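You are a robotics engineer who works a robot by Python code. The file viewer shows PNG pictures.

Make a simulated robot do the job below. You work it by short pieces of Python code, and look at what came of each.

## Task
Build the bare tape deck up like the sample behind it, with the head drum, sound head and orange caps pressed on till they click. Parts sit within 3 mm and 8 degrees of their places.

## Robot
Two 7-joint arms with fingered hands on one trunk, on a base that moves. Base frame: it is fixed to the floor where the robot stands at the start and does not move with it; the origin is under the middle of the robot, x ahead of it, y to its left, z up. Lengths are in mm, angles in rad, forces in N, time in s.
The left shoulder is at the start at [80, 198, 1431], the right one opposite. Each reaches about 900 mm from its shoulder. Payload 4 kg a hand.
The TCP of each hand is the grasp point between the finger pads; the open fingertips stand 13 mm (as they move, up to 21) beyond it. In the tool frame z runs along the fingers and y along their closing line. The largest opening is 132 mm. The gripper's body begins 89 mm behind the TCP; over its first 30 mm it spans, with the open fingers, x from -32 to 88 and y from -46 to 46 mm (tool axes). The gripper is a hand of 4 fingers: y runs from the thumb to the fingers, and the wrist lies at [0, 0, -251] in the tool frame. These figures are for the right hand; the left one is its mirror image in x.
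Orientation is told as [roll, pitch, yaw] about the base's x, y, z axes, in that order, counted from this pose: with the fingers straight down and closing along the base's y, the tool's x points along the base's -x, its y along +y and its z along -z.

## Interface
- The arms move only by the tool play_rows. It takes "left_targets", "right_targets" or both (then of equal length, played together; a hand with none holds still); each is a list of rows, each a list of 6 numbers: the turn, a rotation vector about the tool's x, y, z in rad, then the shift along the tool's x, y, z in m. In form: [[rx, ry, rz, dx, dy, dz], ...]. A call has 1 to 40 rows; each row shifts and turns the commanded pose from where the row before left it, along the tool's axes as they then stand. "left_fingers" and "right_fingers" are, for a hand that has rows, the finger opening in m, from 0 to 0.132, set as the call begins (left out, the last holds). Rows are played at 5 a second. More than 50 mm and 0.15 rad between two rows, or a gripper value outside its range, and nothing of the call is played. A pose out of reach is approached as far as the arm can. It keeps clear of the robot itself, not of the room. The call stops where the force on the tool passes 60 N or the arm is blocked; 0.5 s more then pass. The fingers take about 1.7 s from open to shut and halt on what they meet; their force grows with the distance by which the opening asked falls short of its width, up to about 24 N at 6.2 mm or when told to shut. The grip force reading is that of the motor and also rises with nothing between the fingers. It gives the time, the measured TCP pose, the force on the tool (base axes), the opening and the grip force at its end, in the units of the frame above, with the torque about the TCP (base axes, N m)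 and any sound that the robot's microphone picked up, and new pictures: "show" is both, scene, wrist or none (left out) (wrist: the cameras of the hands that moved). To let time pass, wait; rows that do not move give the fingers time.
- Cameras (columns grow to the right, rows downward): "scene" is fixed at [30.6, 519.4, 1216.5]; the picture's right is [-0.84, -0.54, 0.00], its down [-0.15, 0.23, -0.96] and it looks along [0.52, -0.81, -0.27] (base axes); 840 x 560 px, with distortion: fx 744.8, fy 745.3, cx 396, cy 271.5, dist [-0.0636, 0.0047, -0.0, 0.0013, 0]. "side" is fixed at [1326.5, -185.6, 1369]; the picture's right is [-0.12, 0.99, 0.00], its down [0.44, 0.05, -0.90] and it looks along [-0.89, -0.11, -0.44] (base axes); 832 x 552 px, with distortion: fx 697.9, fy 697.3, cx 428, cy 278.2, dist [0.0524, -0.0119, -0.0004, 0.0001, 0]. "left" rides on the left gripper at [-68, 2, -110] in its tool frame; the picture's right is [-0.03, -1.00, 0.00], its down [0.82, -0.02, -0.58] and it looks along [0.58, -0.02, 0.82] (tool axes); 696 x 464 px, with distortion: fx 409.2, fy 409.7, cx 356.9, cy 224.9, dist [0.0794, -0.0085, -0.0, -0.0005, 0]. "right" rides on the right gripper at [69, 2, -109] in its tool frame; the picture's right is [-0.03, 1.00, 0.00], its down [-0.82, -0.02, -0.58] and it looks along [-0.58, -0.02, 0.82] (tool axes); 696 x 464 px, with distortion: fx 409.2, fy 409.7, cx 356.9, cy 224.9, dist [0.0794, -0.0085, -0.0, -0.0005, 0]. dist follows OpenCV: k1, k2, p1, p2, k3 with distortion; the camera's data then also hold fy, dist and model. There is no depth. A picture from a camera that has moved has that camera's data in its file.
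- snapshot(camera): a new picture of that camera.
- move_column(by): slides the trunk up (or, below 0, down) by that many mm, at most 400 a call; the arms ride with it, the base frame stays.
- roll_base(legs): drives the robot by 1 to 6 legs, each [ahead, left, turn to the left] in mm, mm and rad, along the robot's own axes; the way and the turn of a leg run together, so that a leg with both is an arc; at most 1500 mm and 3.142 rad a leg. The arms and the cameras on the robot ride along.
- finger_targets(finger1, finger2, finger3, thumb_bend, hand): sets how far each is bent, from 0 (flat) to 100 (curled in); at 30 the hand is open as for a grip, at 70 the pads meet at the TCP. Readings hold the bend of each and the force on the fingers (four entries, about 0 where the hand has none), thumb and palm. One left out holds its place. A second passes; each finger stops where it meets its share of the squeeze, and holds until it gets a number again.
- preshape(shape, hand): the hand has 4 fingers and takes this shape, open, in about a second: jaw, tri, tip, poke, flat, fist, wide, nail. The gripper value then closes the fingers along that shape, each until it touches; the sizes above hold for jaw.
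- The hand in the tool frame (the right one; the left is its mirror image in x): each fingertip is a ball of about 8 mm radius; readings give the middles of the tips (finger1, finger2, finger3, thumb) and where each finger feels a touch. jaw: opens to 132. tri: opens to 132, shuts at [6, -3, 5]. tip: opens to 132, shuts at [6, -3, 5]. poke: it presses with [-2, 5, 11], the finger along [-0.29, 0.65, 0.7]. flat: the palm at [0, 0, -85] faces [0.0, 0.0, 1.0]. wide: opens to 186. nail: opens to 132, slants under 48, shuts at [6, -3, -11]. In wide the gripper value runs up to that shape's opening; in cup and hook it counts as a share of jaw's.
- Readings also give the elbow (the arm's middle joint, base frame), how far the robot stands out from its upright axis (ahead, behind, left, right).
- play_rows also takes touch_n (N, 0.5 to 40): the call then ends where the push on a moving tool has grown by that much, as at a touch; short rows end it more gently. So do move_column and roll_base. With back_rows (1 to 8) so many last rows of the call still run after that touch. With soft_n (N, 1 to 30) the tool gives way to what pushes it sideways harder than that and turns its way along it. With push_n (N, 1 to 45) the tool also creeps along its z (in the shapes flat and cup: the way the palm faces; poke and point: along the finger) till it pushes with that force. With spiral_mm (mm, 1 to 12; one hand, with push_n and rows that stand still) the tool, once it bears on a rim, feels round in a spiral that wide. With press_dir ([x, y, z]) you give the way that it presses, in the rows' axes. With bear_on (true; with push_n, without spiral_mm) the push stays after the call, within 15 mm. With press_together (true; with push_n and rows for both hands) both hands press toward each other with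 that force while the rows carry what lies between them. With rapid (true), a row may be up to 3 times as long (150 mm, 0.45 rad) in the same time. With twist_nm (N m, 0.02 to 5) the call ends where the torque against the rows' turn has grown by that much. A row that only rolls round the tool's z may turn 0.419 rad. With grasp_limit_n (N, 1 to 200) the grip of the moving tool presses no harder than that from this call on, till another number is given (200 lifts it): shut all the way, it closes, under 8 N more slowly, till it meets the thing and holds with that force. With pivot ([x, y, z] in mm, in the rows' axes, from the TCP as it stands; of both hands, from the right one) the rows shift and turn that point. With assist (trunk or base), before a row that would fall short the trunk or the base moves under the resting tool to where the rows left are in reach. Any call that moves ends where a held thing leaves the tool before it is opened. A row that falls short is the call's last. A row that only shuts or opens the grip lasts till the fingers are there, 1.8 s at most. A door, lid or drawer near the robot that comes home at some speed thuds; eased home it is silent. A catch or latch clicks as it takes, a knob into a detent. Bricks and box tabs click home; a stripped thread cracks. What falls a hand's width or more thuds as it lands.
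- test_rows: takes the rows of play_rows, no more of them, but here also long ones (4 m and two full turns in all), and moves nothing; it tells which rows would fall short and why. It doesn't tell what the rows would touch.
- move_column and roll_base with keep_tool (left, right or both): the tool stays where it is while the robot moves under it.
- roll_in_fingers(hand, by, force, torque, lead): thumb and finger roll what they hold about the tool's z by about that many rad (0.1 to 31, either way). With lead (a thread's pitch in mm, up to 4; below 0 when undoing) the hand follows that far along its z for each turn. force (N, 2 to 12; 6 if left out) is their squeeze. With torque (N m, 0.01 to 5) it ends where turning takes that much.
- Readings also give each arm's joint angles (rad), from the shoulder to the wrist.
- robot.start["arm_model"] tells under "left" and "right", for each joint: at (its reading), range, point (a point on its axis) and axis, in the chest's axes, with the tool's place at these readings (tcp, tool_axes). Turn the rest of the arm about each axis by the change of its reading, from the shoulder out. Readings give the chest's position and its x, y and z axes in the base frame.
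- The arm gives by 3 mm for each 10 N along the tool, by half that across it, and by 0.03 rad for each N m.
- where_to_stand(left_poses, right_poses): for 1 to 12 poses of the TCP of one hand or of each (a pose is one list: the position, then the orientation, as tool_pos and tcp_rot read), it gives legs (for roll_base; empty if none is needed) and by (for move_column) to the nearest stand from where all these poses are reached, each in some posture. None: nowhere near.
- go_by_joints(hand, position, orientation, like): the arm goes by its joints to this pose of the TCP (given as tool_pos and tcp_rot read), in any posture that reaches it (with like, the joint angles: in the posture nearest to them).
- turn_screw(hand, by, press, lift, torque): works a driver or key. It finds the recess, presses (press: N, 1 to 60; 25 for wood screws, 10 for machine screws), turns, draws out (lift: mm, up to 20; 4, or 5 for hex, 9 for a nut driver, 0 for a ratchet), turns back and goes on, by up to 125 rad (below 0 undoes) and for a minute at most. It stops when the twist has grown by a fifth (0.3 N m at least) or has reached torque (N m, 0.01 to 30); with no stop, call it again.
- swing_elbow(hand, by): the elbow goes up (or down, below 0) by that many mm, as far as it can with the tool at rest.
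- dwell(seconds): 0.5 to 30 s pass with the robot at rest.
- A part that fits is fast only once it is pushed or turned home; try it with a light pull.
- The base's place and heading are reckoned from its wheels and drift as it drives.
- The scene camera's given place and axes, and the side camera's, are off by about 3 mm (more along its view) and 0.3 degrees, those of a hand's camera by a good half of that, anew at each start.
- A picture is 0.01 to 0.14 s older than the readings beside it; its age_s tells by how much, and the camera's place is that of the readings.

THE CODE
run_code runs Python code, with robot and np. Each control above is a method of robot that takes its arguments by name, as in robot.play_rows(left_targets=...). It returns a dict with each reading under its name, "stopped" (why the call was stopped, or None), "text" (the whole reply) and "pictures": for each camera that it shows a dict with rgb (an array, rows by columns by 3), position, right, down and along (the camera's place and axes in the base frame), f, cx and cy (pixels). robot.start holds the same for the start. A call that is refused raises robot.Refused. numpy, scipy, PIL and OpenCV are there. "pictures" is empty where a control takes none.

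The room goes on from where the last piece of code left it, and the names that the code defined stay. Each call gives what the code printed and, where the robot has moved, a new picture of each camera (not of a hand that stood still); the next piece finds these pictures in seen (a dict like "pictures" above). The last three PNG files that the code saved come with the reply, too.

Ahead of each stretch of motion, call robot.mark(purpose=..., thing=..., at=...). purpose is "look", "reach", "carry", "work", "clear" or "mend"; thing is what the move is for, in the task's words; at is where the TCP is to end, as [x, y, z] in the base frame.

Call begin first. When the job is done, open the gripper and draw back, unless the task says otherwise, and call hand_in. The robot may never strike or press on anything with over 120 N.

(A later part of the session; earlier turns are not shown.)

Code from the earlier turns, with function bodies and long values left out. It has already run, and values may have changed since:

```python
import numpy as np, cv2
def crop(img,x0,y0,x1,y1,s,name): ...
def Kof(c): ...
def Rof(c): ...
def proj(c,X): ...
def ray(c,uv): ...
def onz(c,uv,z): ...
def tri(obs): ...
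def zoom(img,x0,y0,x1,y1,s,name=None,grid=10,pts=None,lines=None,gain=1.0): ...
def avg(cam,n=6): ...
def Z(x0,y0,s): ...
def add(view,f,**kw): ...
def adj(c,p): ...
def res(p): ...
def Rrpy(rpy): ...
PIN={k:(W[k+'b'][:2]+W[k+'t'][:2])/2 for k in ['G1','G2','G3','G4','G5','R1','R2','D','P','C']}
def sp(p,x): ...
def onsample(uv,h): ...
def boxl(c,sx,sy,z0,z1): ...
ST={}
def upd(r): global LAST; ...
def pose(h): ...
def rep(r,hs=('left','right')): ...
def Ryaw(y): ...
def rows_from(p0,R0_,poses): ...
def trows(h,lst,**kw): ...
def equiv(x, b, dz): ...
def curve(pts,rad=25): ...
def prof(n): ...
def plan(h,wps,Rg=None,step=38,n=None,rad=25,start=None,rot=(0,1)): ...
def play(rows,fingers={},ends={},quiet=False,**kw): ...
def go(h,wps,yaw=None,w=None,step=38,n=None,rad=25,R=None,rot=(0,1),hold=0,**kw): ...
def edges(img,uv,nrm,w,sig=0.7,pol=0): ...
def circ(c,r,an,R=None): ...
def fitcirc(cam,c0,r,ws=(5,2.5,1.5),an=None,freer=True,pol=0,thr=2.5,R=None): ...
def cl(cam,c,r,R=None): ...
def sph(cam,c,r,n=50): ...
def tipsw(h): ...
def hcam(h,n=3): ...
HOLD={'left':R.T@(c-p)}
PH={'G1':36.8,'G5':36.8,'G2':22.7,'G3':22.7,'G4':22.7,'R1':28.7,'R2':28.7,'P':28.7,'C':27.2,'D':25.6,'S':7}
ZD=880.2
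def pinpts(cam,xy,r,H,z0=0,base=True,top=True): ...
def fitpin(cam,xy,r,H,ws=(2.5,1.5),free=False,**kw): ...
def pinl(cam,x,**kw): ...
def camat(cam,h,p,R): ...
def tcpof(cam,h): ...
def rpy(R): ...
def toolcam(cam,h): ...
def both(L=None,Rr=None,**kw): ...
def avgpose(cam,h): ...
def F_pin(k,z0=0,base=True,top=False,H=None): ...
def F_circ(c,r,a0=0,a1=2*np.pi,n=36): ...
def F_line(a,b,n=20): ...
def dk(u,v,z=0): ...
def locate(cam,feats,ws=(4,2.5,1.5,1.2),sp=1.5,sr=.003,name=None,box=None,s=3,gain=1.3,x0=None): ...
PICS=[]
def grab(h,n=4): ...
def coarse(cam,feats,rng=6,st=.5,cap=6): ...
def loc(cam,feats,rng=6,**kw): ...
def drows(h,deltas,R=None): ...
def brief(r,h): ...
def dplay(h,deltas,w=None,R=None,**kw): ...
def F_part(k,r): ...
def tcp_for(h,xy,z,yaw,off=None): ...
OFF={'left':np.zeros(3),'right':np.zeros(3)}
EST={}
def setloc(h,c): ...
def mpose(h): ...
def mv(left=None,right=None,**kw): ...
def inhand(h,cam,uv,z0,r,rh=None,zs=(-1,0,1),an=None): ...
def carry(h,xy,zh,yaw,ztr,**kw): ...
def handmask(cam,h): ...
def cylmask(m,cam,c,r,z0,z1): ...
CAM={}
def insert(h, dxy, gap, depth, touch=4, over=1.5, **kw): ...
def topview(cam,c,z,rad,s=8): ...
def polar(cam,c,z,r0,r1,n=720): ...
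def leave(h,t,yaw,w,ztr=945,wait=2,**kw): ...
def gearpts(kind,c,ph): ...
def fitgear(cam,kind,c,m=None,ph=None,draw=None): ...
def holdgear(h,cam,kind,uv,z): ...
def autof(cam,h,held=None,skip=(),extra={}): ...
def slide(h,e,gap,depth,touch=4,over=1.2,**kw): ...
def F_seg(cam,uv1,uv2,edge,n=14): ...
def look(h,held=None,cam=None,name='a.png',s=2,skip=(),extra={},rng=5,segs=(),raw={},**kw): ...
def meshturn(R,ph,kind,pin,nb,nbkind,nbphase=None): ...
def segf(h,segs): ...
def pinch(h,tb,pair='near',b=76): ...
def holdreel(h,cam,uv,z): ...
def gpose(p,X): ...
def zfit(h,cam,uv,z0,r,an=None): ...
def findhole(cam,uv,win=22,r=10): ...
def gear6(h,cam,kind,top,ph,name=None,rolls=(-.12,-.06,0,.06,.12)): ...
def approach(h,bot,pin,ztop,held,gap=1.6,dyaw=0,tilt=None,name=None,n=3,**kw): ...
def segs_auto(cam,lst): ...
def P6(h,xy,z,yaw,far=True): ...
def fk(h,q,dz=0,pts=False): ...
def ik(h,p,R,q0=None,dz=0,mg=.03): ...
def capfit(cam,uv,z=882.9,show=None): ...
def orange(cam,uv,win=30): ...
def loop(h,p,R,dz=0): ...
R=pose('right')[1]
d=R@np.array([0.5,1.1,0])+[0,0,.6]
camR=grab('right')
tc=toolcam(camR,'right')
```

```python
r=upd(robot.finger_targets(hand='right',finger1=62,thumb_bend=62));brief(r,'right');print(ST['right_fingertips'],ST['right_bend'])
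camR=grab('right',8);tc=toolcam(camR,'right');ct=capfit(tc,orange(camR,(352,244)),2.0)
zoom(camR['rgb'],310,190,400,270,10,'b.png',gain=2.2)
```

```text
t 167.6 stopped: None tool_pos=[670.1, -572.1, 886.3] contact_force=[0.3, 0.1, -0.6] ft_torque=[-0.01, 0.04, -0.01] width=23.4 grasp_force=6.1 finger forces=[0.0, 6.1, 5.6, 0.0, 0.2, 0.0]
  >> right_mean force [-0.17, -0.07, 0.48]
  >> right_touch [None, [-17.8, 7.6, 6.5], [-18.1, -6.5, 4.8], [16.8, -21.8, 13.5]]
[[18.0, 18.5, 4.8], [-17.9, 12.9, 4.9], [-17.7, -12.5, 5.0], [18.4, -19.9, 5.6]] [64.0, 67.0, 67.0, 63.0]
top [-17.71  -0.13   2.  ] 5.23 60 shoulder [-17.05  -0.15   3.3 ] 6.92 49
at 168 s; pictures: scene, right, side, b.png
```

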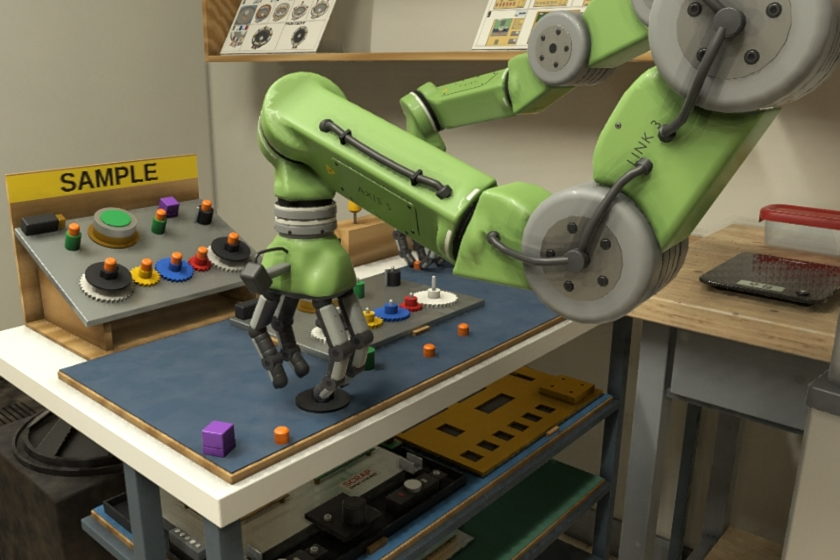

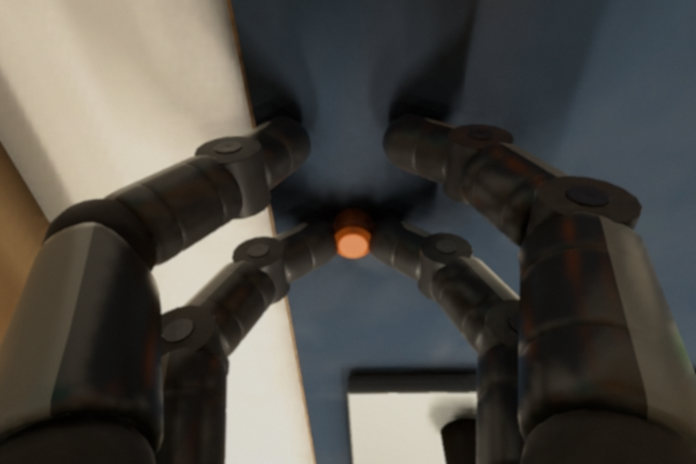

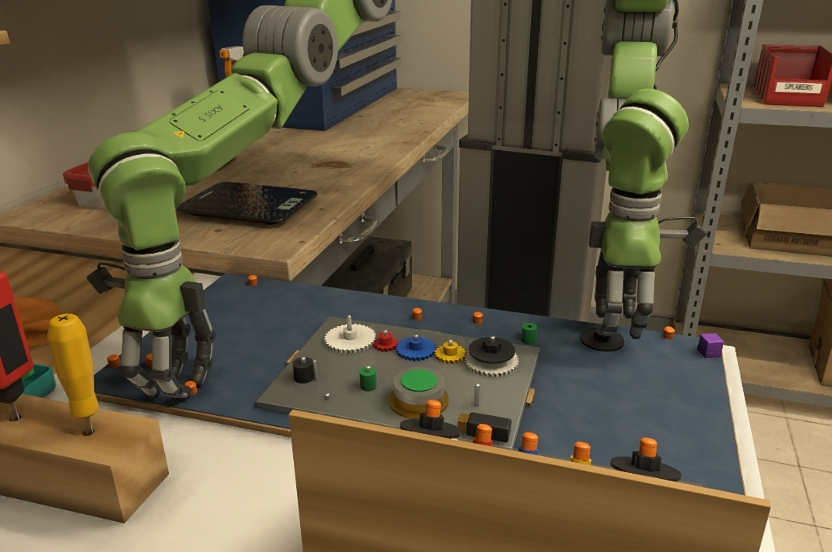

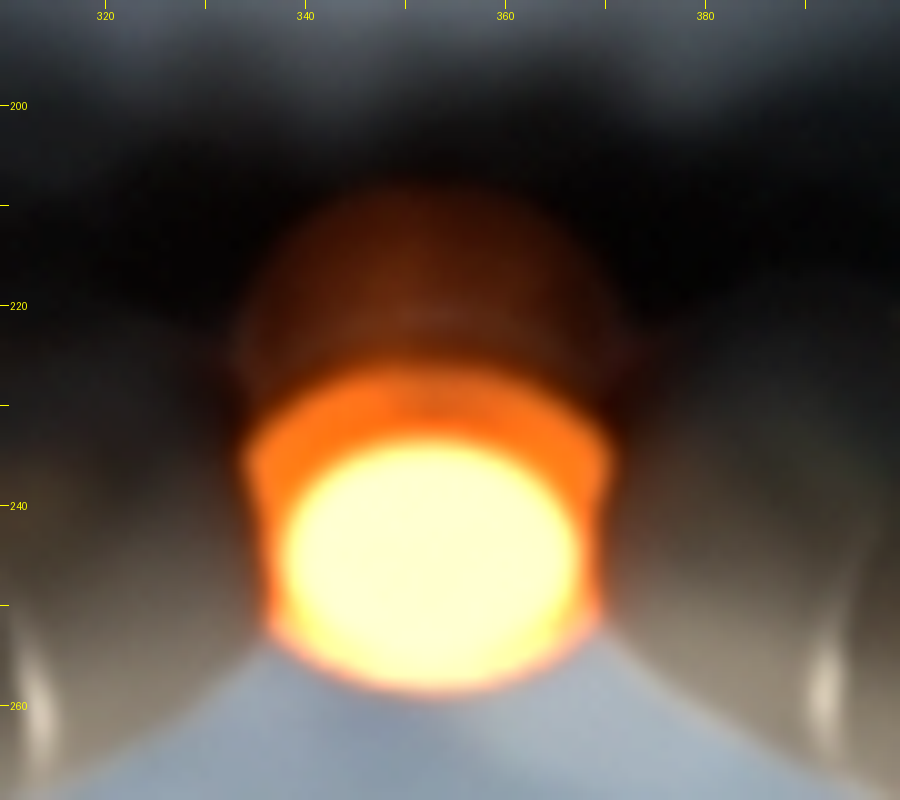

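```python
CH=12.55;CR=6.88
def holdcap(h,cam,uv=None,z=2.0,show='b.png',gain=2.0):
    tc=toolcam(cam,h);a0=0 if h=='right' else np.pi
    uv=orange(cam,(352,244) if h=='right' else (360,240)) if uv is None else uv
    a=fitcirc(tc,onz(tc,uv,z),4.72,ws=(3,1.5,1.2),an=a0+np.linspace(-2.,2.,44),pol=-1)
    cm=dict(tc);f=tc['rgb'].astype(np.float32);k=np.log(np.clip(f[...,0]-f[...,2],0,255)+12)*60;cm['rgb']=np.repeat(k[...,None],3,2).clip(0,255).astype(np.uint8)
    b=fitcirc(tc,a[0]+[0,0,CH],CR,ws=(4,2,1.5),an=a0+np.linspace(-1.15,1.15,30),freer=False,thr=.7)
    print('top',a[0].round(2),round(a[1],2),a[2],'base',b[0].round(2),b[2],'lean deg',np.degrees((b[0]-a[0])[:2]/CH).round(1))
    if show:
        u,v=np.round(uv).astype(int);an=np.linspace(0,6.29,50)
        zoom(cam['rgb'],u-45,v-62,u+45,v+28,8,show,gain=gain,lines=[proj(tc,circ(a[0],a[1],an)),proj(tc,circ(b[0],CR,a0+np.linspace(-1.5,1.5,30)))])
    HOLD[h]=a[0];return b[0]
bot=holdcap('right',camR,show='c.png')
def carry2(h,xy,zh,yaw,ztr,back=6,**kw):
    p,R=mpose(h);t=tcp_for(h,xy,zh,yaw,HOLD[h]);d=t-p;d[2]=0;d/=np.linalg.norm(d)
    return dict(wps=[np.r_[p[:2],ztr],np.r_[(t-d*back)[:2],max(ztr,zh)],t],yaw=yaw,rot=(.08,.85),**kw),t
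def tst(**sp):
    a={}
    for h,s in sp.items():
        rows,_=plan(h,s['wps'],Ryaw(s['yaw']),s.get('step',38),s.get('n'),s.get('rad',22),start=mpose(h),rot=s.get('rot',(0,1)));a[h+'_targets']=[[0.]*6]*s.get('wait',0)+rows
    n=max(map(len,a.values()));a={k:v+[[0.]*6]*(n-len(v)) for k,v in a.items()}
    t=robot.test_rows(**a)['text'];print(t.split('\n')[0][:300]);return 'every row' in t
EST.clear()
s,t=carry2('right',PIN['G4'],ZD+23.2+5.5+14.5,1.41,944)
ok=tst(right=s)
```

```text
top [-17.5   -0.13   2.  ] 5.09 44 base [-17.07  -0.19  14.55] 30 lean deg [ 2.  -0.3]
every row is in reach
at 168 s; pictures: scene, side, c.png
```

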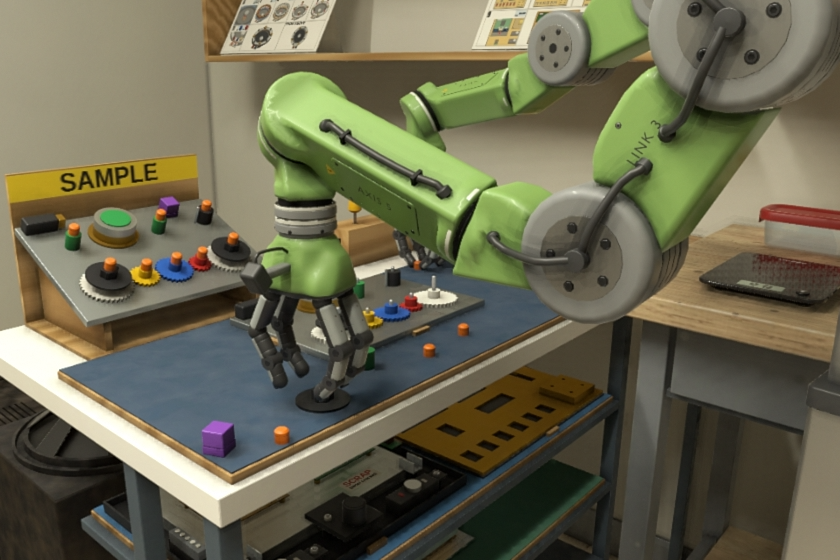

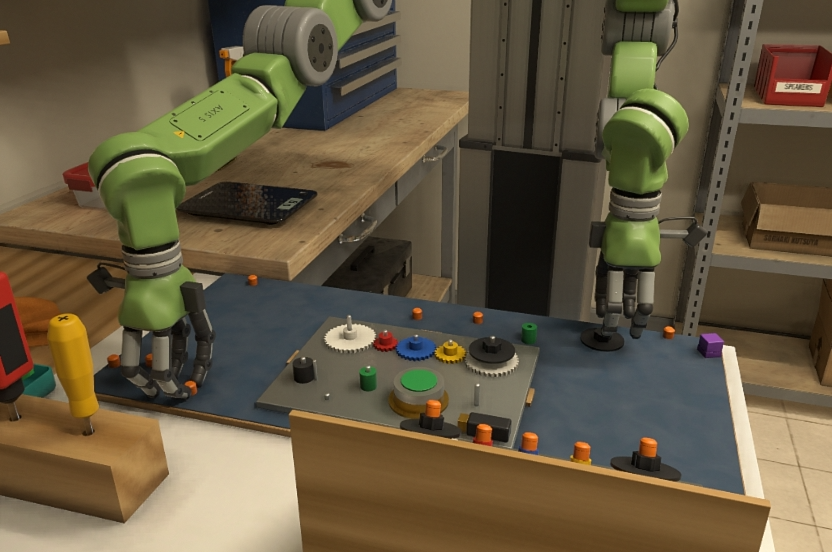

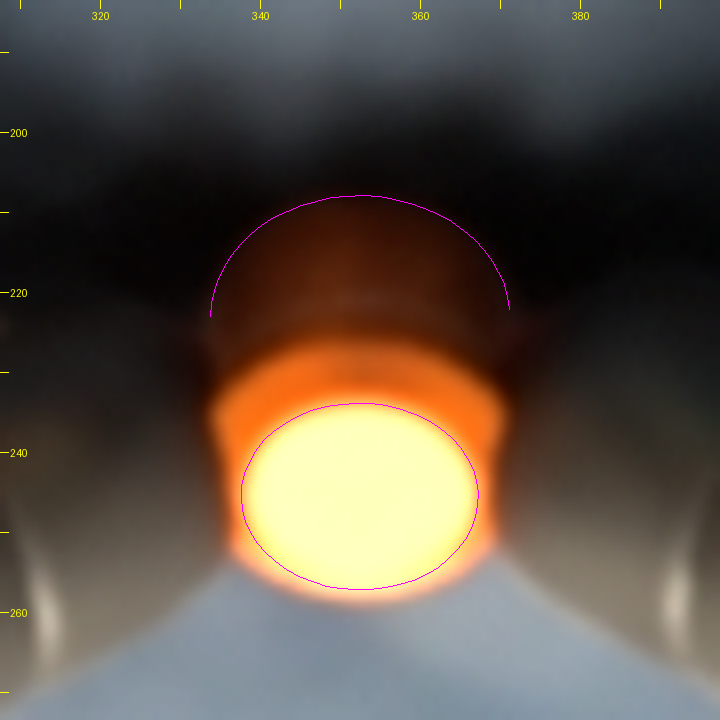

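```python
HOLD['right']=np.array([-17.1,-0.15,2.0])
s,t=carry2('right',PIN['G4'],ZD+23.2+5.5+14.5,1.41,944)
robot.mark(purpose='carry',thing='orange cap',at=(t-OFF['right']).tolist())
r=mv(right=s)
camR=grab('right',6);bot=holdcap('right',camR,show='c.png',gain=1.5)
c=look('right',held=[(7,0,12.6)],cam=camR,name='a.png')
p,R=EST['right'];print('bottom',p+R@bot,PIN['G4'])
```

```text
right t 170.9 stopped: None tool_pos=[549.1, -356.8, 924.8] contact_force=[-0.8, -0.3, 1.6] ft_torque=[0.0, 0.01, 0.01] width=27.9 grasp_force=4.9 finger forces=[0.0, 4.8, 4.9, 0.1, 0.0, 0.1]
  >> right_touch [None, [-18.7, 6.6, 5.2], [-17.9, -7.6, 5.1], None]
   tips [[17.9, 20.9, 4.8], [-17.9, 12.9, 4.9], [-17.7, -12.5, 5.0], [19.4, -21.6, 4.7]] read+off-aim [-1.56 -0.86  1.  ] j [-0.35  0.2   0.41  1.36  2.08  2.6  -0.83]
top [-17.02  -0.18   2.  ] 5.07 43 base [-16.75  -0.24  14.55] 25 lean deg [ 1.3 -0.3]
coarse [-2.5 -1.5  0. ]
locate [-2.42 -1.48 -0.51] [ 0.53 -0.13 -0.15] {'G1': '6/8', 'G2': '4/8', 'G3': '3/8', 'G5': '16/32', 'C': '27/28', 'S': '1/5', 'eL': '11/12', 'eN': '8/12'}
right TCP in map [ 544.51 -358.56  924.94] rpy mrad [   3.   -1. 1412.] map-read [-4.59 -1.76  0.14]
bottom [ 547.37 -342.03  910.42] [ 550.94 -339.98]
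at 171 s; pictures: scene, right, side, c.png, a.png
```

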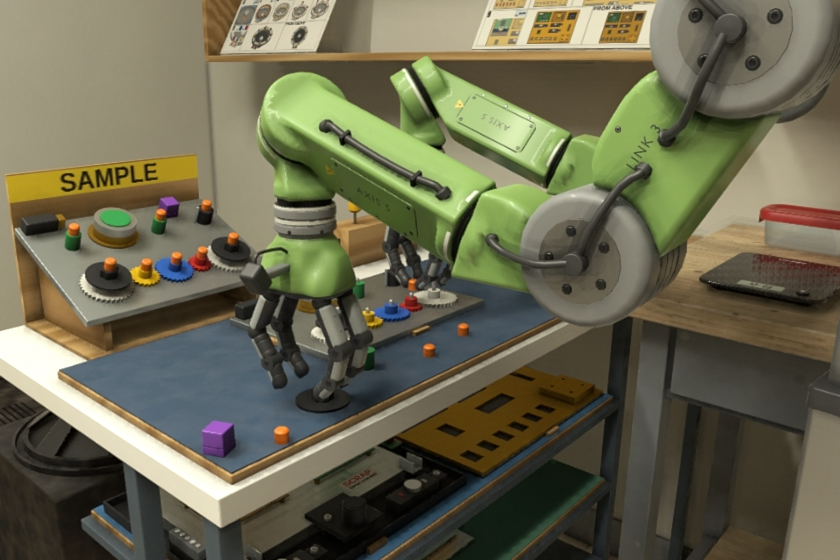

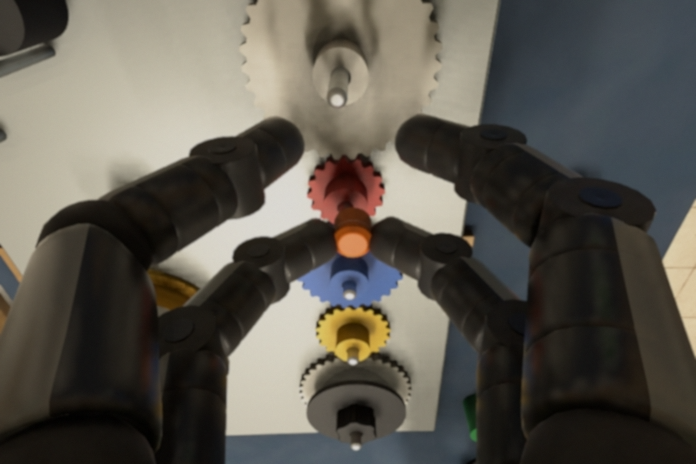

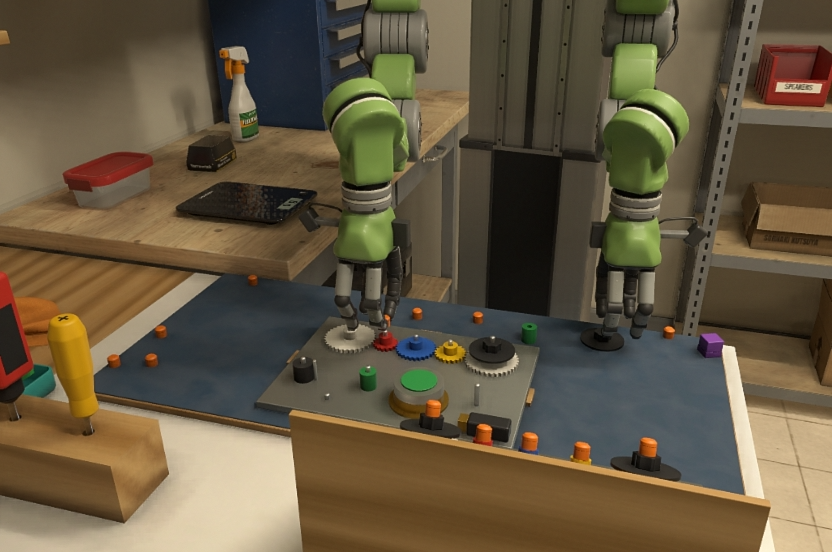

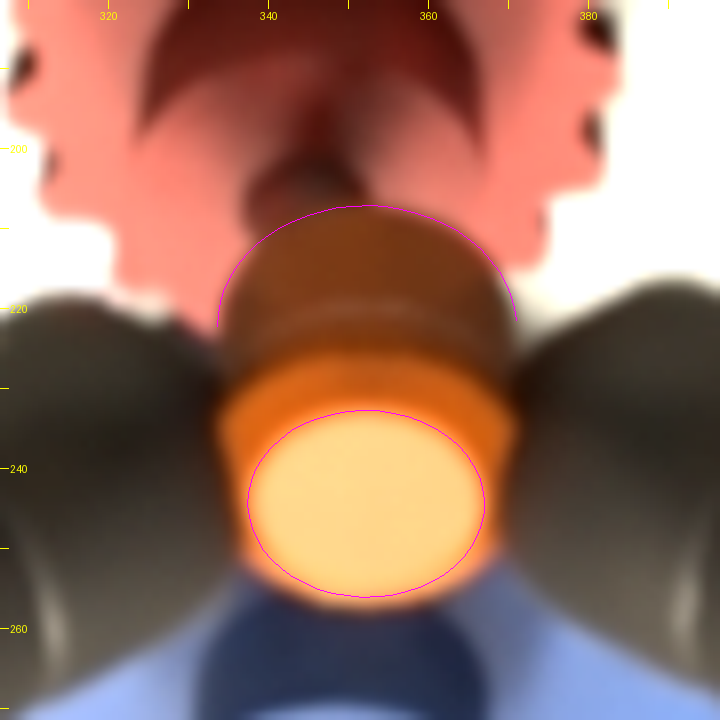

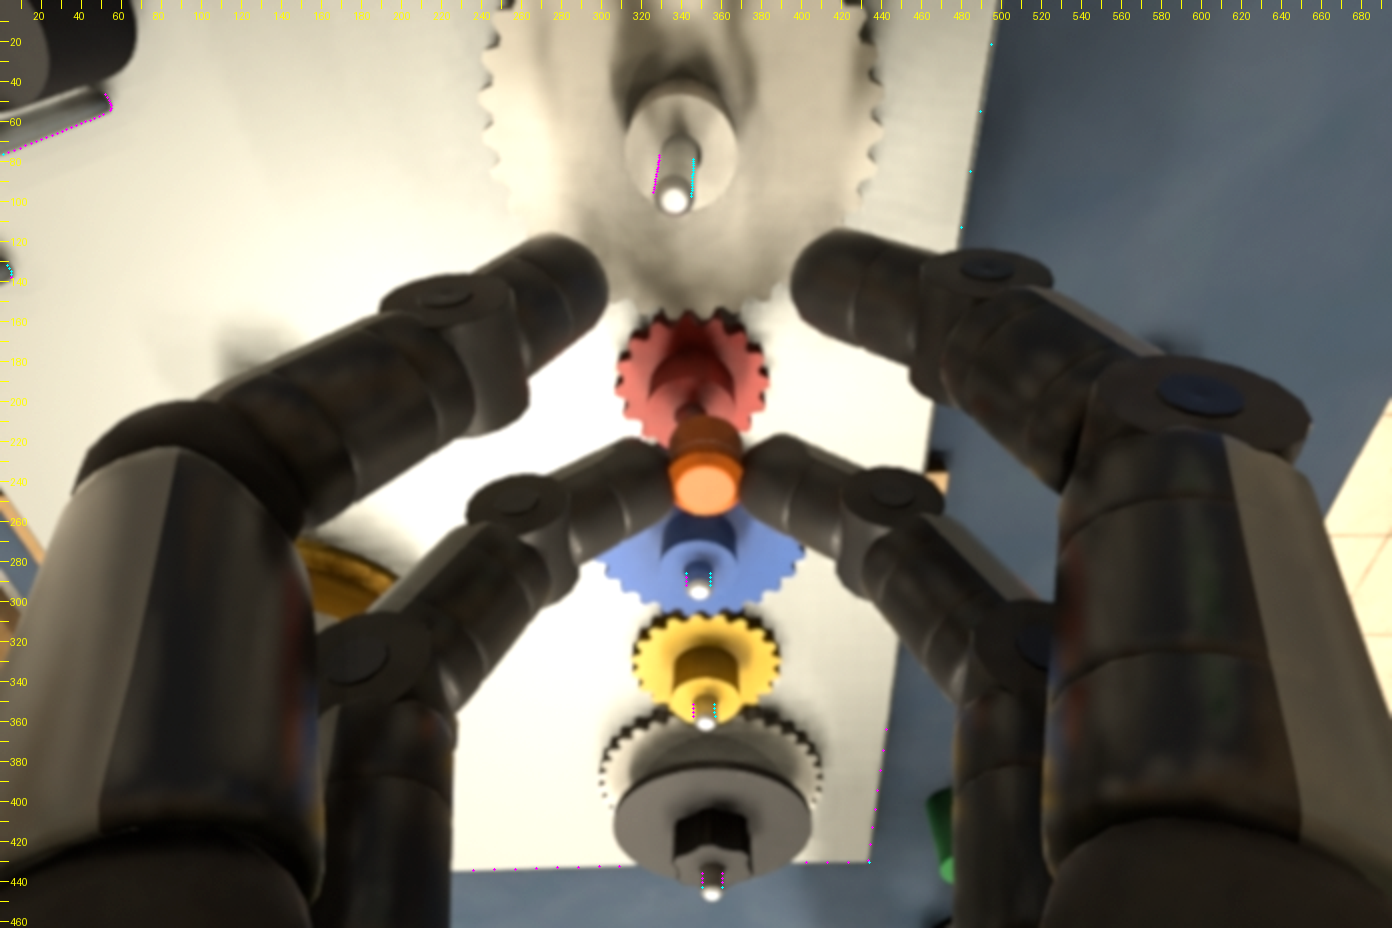

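```python
c=CAM['right']
def spot(cam,uv,w=7):
    f=cam['rgb'].astype(np.float32).min(2);u,v=np.round(uv).astype(int);a=f[v-w:v+w+1,u-w:u+w+1]
    g=cv2.GaussianBlur(a,(0,0),1.2);j,i=np.unravel_index(g[2:-2,2:-2].argmax(),(2*w-3,2*w-3));j+=2;i+=2
    th=g[j,i]-.3*(g[j,i]-np.percentile(a,20));n,lab=cv2.connectedComponents((a>th).astype(np.uint8));m=lab==lab[j,i];yy,xx=np.nonzero(m)
    return np.array([xx.mean()+u-w,yy.mean()+v-w]),m.sum()
for k in('G5','G3','G2','G1'):
    P=np.r_[PIN[k],ZD+PH[k]];uv=proj(c,P);s_,n=spot(c,uv);print(k,uv,s_,n,onz(c,s_,P[2])[:2]-PIN[k])
for k,z,r_ in(('G5',16.05,9.05),('G3',16.05,9.05),('G2',16.05,9.05),('G4',16.05,9.05),('G1',19.2,29.3)):
    o=fitcirc(c,np.r_[PIN[k],ZD+z],r_,ws=(2,1.5,1.2),an=(-1.73+np.linspace(-1.5,1.5,36)) if k!='G5' else None,freer=False);print(k,o[0][:2]-PIN[k],o[2:])
zoom(c['rgb'],290,30,410,130,8,'b.png',lines=[proj(c,circ(np.r_[PIN['G5'],ZD+z],r_,np.linspace(0,6.29,40))) for z,r_ in((16.05,9.05),(37.3,1.9),(16.05,2.75))])
```

```text
Traceback (most recent call last):
  File "code111", line 8, in <module>
    P=np.r_[PIN[k],ZD+PH[k]];uv=proj(c,P);s_,n=spot(c,uv);print(k,uv,s_,n,onz(c,s_,P[2])[:2]-PIN[k])
                                               ~~~~^^^^^^
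  File "code111", line 3, in spot
    f=cam['rgb'].astype(np.float32).min(2);u,v=np.round(uv).astype(int);a=f[v-w:v+w+1,u-w:u+w+1]
                                           ^^^
ValueError: not enough values to unpack (expected 2, got 1)
at 171 s; pictures: none, as the robot has not moved
```

```python
for k in('G5','G3','G2','G1'):
    P=np.r_[PIN[k],ZD+PH[k]];uv=proj(c,P)[0];s_,n=spot(c,uv);print(k,uv,s_,n,onz(c,s_,P[2])[:2]-PIN[k])
for k,z,r_ in(('G5',16.05,9.05),('G3',16.05,9.05),('G2',16.05,9.05),('G4',16.05,9.05),('G1',19.2,29.3)):
    o=fitcirc(c,np.r_[PIN[k],ZD+z],r_,ws=(2,1.5,1.2),an=(-1.73+np.linspace(-1.5,1.5,36)) if k!='G5' else None,freer=False);print(k,o[0][:2]-PIN[k],o[2:])
zoom(c['rgb'],290,30,410,130,8,'b.png',lines=[proj(c,circ(np.r_[PIN['G5'],ZD+z],r_,np.linspace(0,6.29,40))) for z,r_ in((16.05,9.05),(37.3,1.9),(16.05,2.75))])
```

```text
G5 [335.5  100.14] [336.92 100.12] 85 [-0.4   0.07]
G3 [348.74 296.38] [349.2  296.09] 35 [-0.23 -0.14]
G2 [351.58 362.37] [352.45 361.42] 33 [-0.58 -0.66]
G1 [355.76 447.79] [355.44 447.07] 27 [ 0.03 -0.77]
G5 [-0.76 -0.17] (60, 72)
G3 [-0.02 -0.26] (26, 36)
G2 [-0.44 -0.25] (27, 36)
G4 [-0.19 -0.1 ] (25, 36)
G1 [-0.29 -0.82] (29, 36)
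at 171 s; pictures: b.png
```

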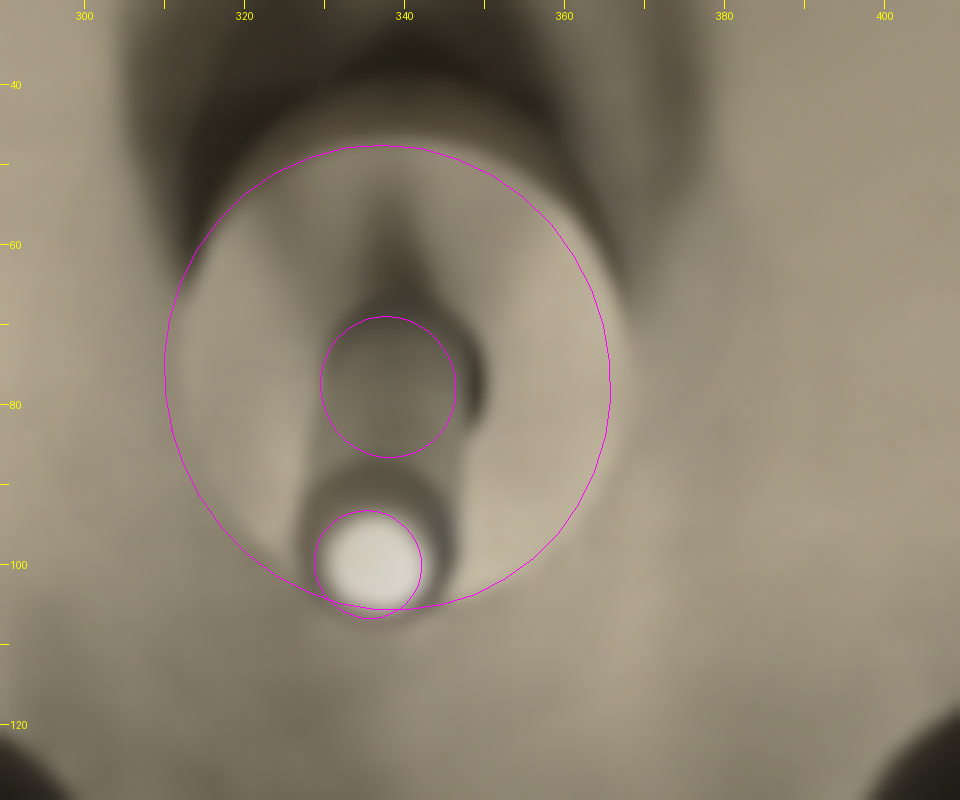

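```python
def topfix(h,keys,apply=True):
    c=CAM[h];d=[]
    for k in keys:
        P=np.r_[PIN[k],ZD+PH[k]];s_,n=spot(c,proj(c,P)[0]);d.append(onz(c,s_,P[2])[:2]-PIN[k])
    print('tops',dict(zip(keys,np.round(d,2).tolist())));d=np.mean(d,0)
    if apply:
        p,R=EST[h];EST[h]=(p-np.r_[d,0],R);OFF[h]=OFF[h]-np.r_[d,0];CAM[h]=adj(c,np.r_[-d,0,0,0,0])
    return d
topfix('right',['G5','G3'])
bot=np.array([-16.95,-0.22,14.8])
robot.mark(purpose='carry',thing='orange cap',at=(tcp_for('right',PIN['G4'],ZD+23.2+16.8,1.41,bot)-OFF['right']).tolist())
e,gap=approach('right',bot,PIN['G4'],ZD+23.2,[(7,0,12.6)],gap=2.0,name='a.png')
e=e+topfix('right',['G5','G3']);print(e)
holdcap('right',CAM['right'] if False else PICS[-1][2],show='c.png',gain=1.5)
```

```text
tops {'G5': [-0.4, 0.07], 'G3': [-0.23, -0.14]}
right t 171.9 stopped: None tool_pos=[552.7, -354.3, 919.7] contact_force=[-1.0, -0.4, -0.2] ft_torque=[0.0, 0.02, 0.0] width=27.9 grasp_force=4.8 finger forces=[0.0, 4.9, 4.9, 0.0, 0.0, 0.1]
  >> right_touch [None, [-17.8, 6.4, 5.2], [-18.2, -7.9, 4.8], None]
   tips [[17.9, 20.9, 4.8], [-17.9, 12.9, 4.9], [-17.7, -12.5, 5.0], [19.4, -21.6, 4.7]] read+off-aim [ 0.35  0.69 -0.33] j [-0.36  0.22  0.38  1.35  2.11  2.56 -0.79]
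coarse [-0.5 -0.5  0. ]
locate [-0.88 -0.99 -0.36] [ 1.13 -0.4  -0.32] {'G1': '5/6', 'G2': '3/8', 'G3': '2/8', 'G5': '17/32', 'C': '24/24', 'eL': '12/12', 'eN': '8/12'}
right TCP in map [ 548.43 -356.7   919.69] rpy mrad [   5.   -1. 1412.] map-read [-4.27 -2.4  -0.01]
left to correct [-0.32 -0.01] gap 1.5
tops {'G5': [-0.28, 0.07], 'G3': [-0.12, -0.23]}
[-0.52 -0.09]
top [-17.03  -0.19   2.  ] 5.08 43 base [-16.66  -0.14  14.55] 30 lean deg [1.7 0.2]
at 172 s; pictures: scene, right, side, a.png, c.png
```

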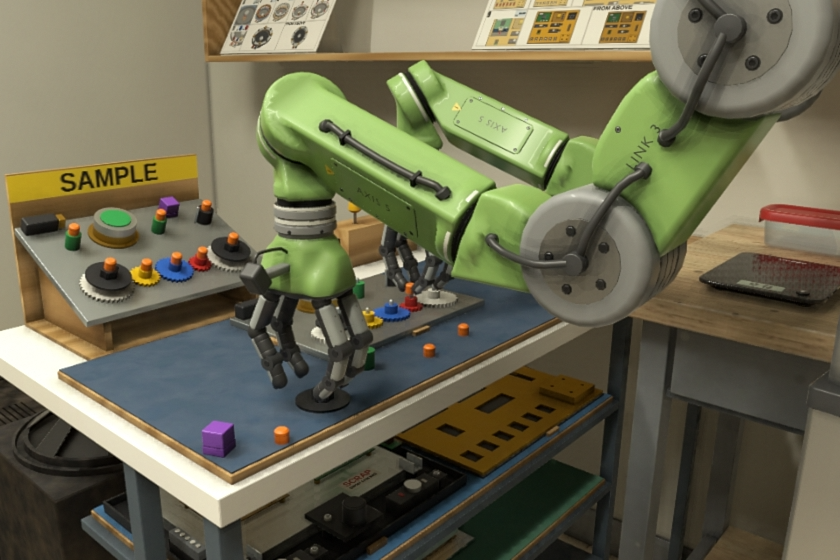

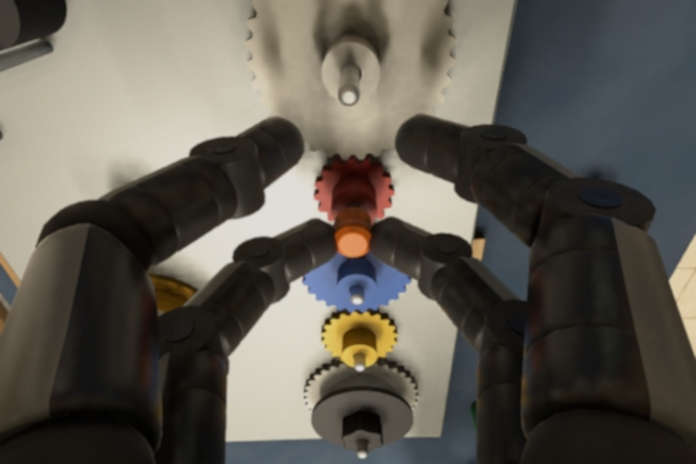

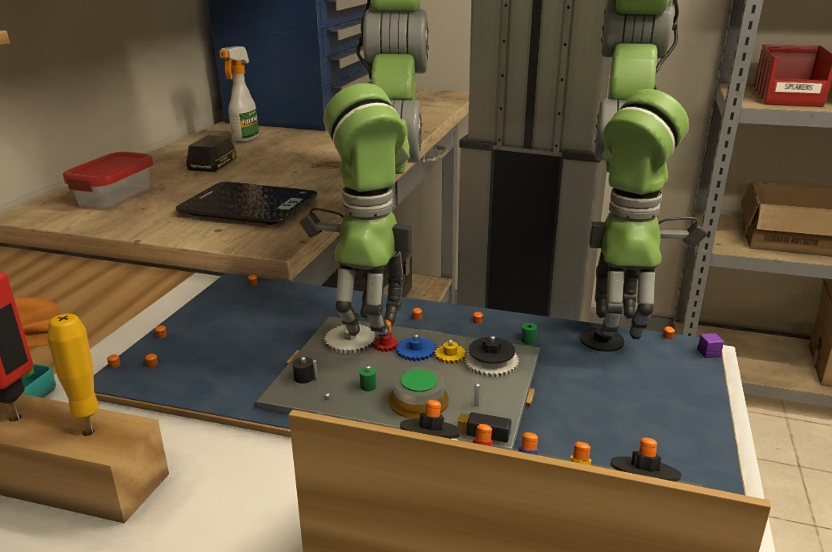

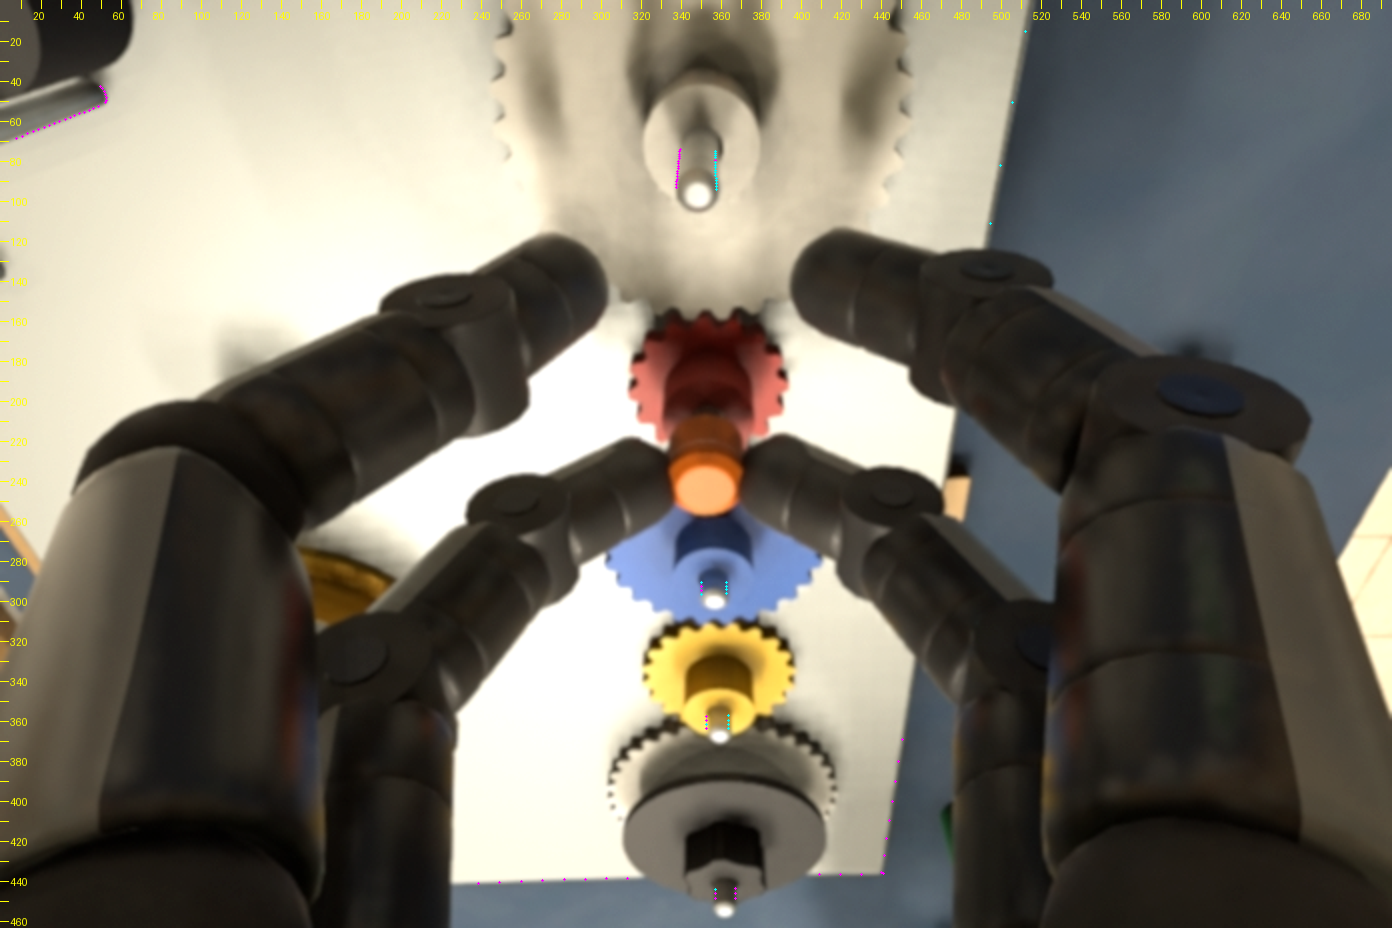

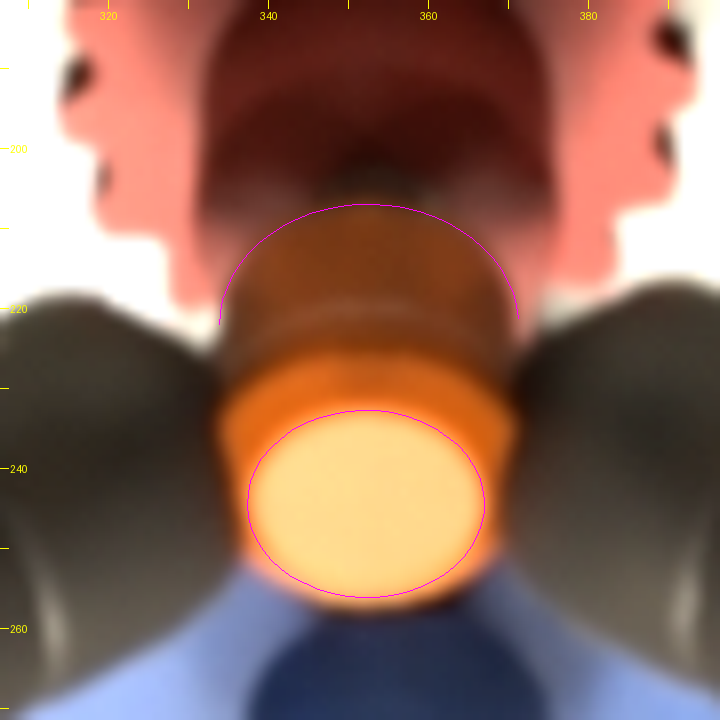

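```python
robot.mark(purpose='work',thing='orange cap on the red gear\'s pin',at=(pose('right')[0]-[0,0,gap+7.1]).tolist())
z0=pose('right')[0][2]
r=dplay('right',[[*(e*.7),-.8]]+[[0,0,-1.5]]*5+[[0,0,-1]]*3,R=mpose('right')[1],touch_n=9,grasp_limit_n=30);EST.pop('right',None)
print('down',z0-pose('right')[0][2],ST['right_fingertips'])
camR=grab('right',6);holdcap('right',camR,show='c.png',gain=1.5)
c=look('right',held=[(7,0,12.6)],cam=camR,name=None);topfix('right',['G5','G3'])
```

```text
t 174.1 stopped: None tool_pos=[551.2, -354.5, 910.3] contact_force=[-1.6, -0.2, 5.0] ft_torque=[0.07, -0.02, 0.05] width=27.9 grasp_force=5.6 finger forces=[0.1, 6.1, 5.4, 0.1, 0.0, 0.0]
  >> right_touch [None, [-18.4, 7.5, 4.1], [-17.5, -6.6, 3.6], None]
down 9.400000000000091 [[17.9, 20.9, 4.8], [-17.9, 12.9, 4.9], [-18.8, -12.9, 4.0], [19.4, -21.6, 4.7]]
top [-18.51   0.19   2.  ] 5.04 43 base [-17.34   0.44  14.55] 28 lean deg [5.3 1.2]
coarse [0. 0. 0.]
locate [ 0.25 -0.13  0.23] [ 1.43  3.27 -1.63] {'G2': '3/8', 'G3': '3/8', 'G5': '16/32', 'C': '16/16', 'eN': '11/11'}
right TCP in map [ 548.74 -356.14  910.73] rpy mrad [   5.   -4. 1410.] map-read [-2.46 -1.64  0.43]
tops {'G5': [-0.23, 0.4], 'G3': [0.19, 0.44]}
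at 174 s; pictures: scene, right, side, c.png
```

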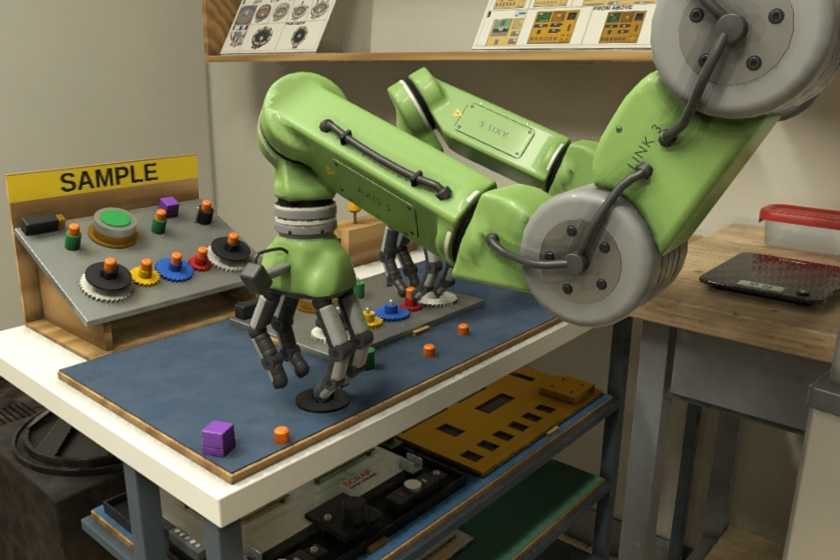

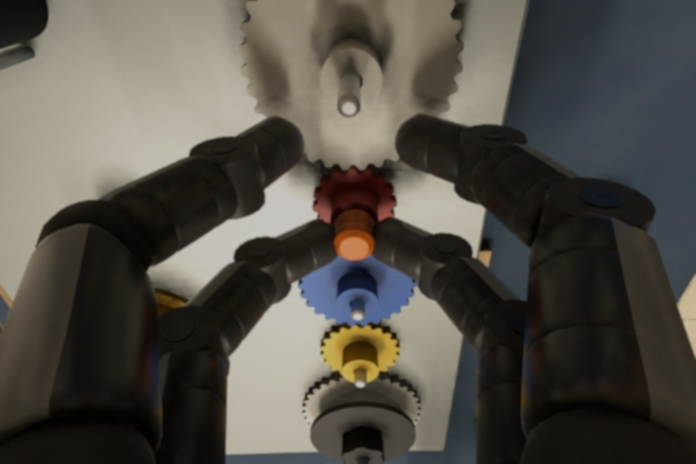

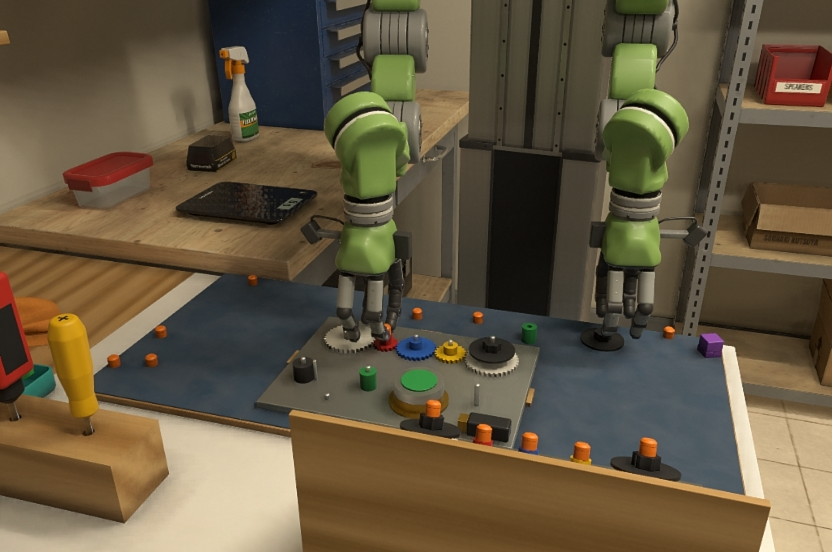

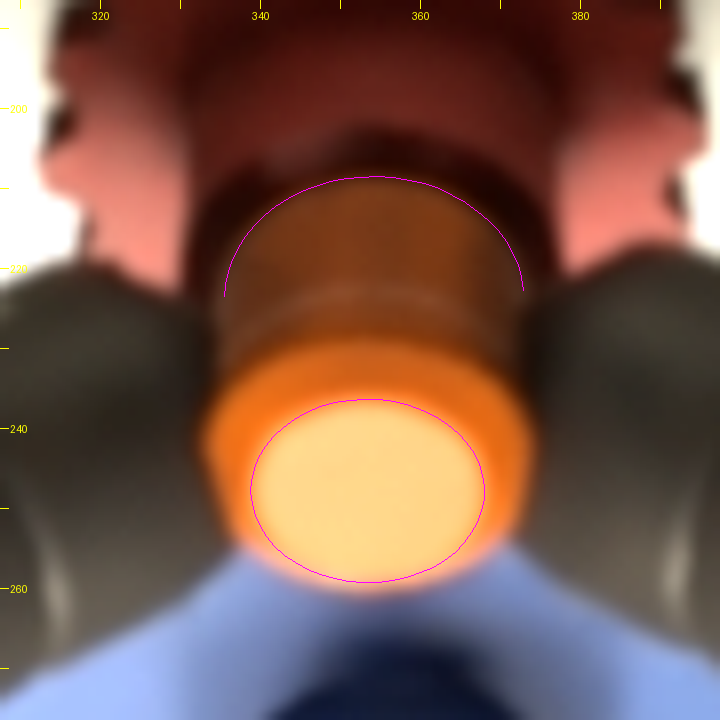

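```python
r=pinch('right',80,pair='far',b=80)
z0=pose('right')[0][2]
r=dplay('right',[[0,0,-1]]*4+[[0,0,0]]*2,R=mpose('right')[1],touch_n=11);EST.pop('right',None)
print('down',z0-pose('right')[0][2],ST['right_fingertips'])
camR=grab('right',6);holdcap('right',camR,show='c.png',gain=1.5)
```

```text
right t 174.9 stopped: None tool_pos=[551.4, -354.3, 910.1] contact_force=[-1.2, -0.7, 4.2] ft_torque=[0.04, -0.01, -0.01] width=27.9 grasp_force=8.3 finger forces=[0.0, 8.7, 8.6, 0.0, 0.0, 0.0]
  >> right_mean force [-0.79, -0.88, 4.27]
  >> right_touch [None, [-17.5, 7.2, 3.4], [-18.5, -6.2, 3.5], None]
   tips [[17.9, 20.9, 4.8], [-17.9, 12.9, 4.9], [-18.0, -10.5, 4.5], [19.4, -21.6, 4.7]] [62.0, 68.0, 69.0, 62.0]
t 176.3 stopped: None tool_pos=[550.9, -353.9, 908.8] contact_force=[-1.0, -1.4, 7.4] ft_torque=[0.1, -0.03, 0.01] width=27.9 grasp_force=9.9 finger forces=[0.1, 10.5, 9.7, 0.1, 0.1, 0.0]
  >> right_mean force [-0.71, -1.43, 7.96]
  >> right_touch [None, [-18.2, 8.1, 4.1], [-18.1, -6.0, 4.2], None]
down 1.3000000000000682 [[17.9, 20.9, 4.8], [-18.0, 13.1, 4.6], [-18.0, -10.5, 4.5], [19.4, -21.6, 4.7]]
top [-20.16   0.8    2.  ] 5.11 43 base [-18.27   1.01  14.55] 24 lean deg [8.6 1. ]
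at 176 s; pictures: scene, side, c.png
```

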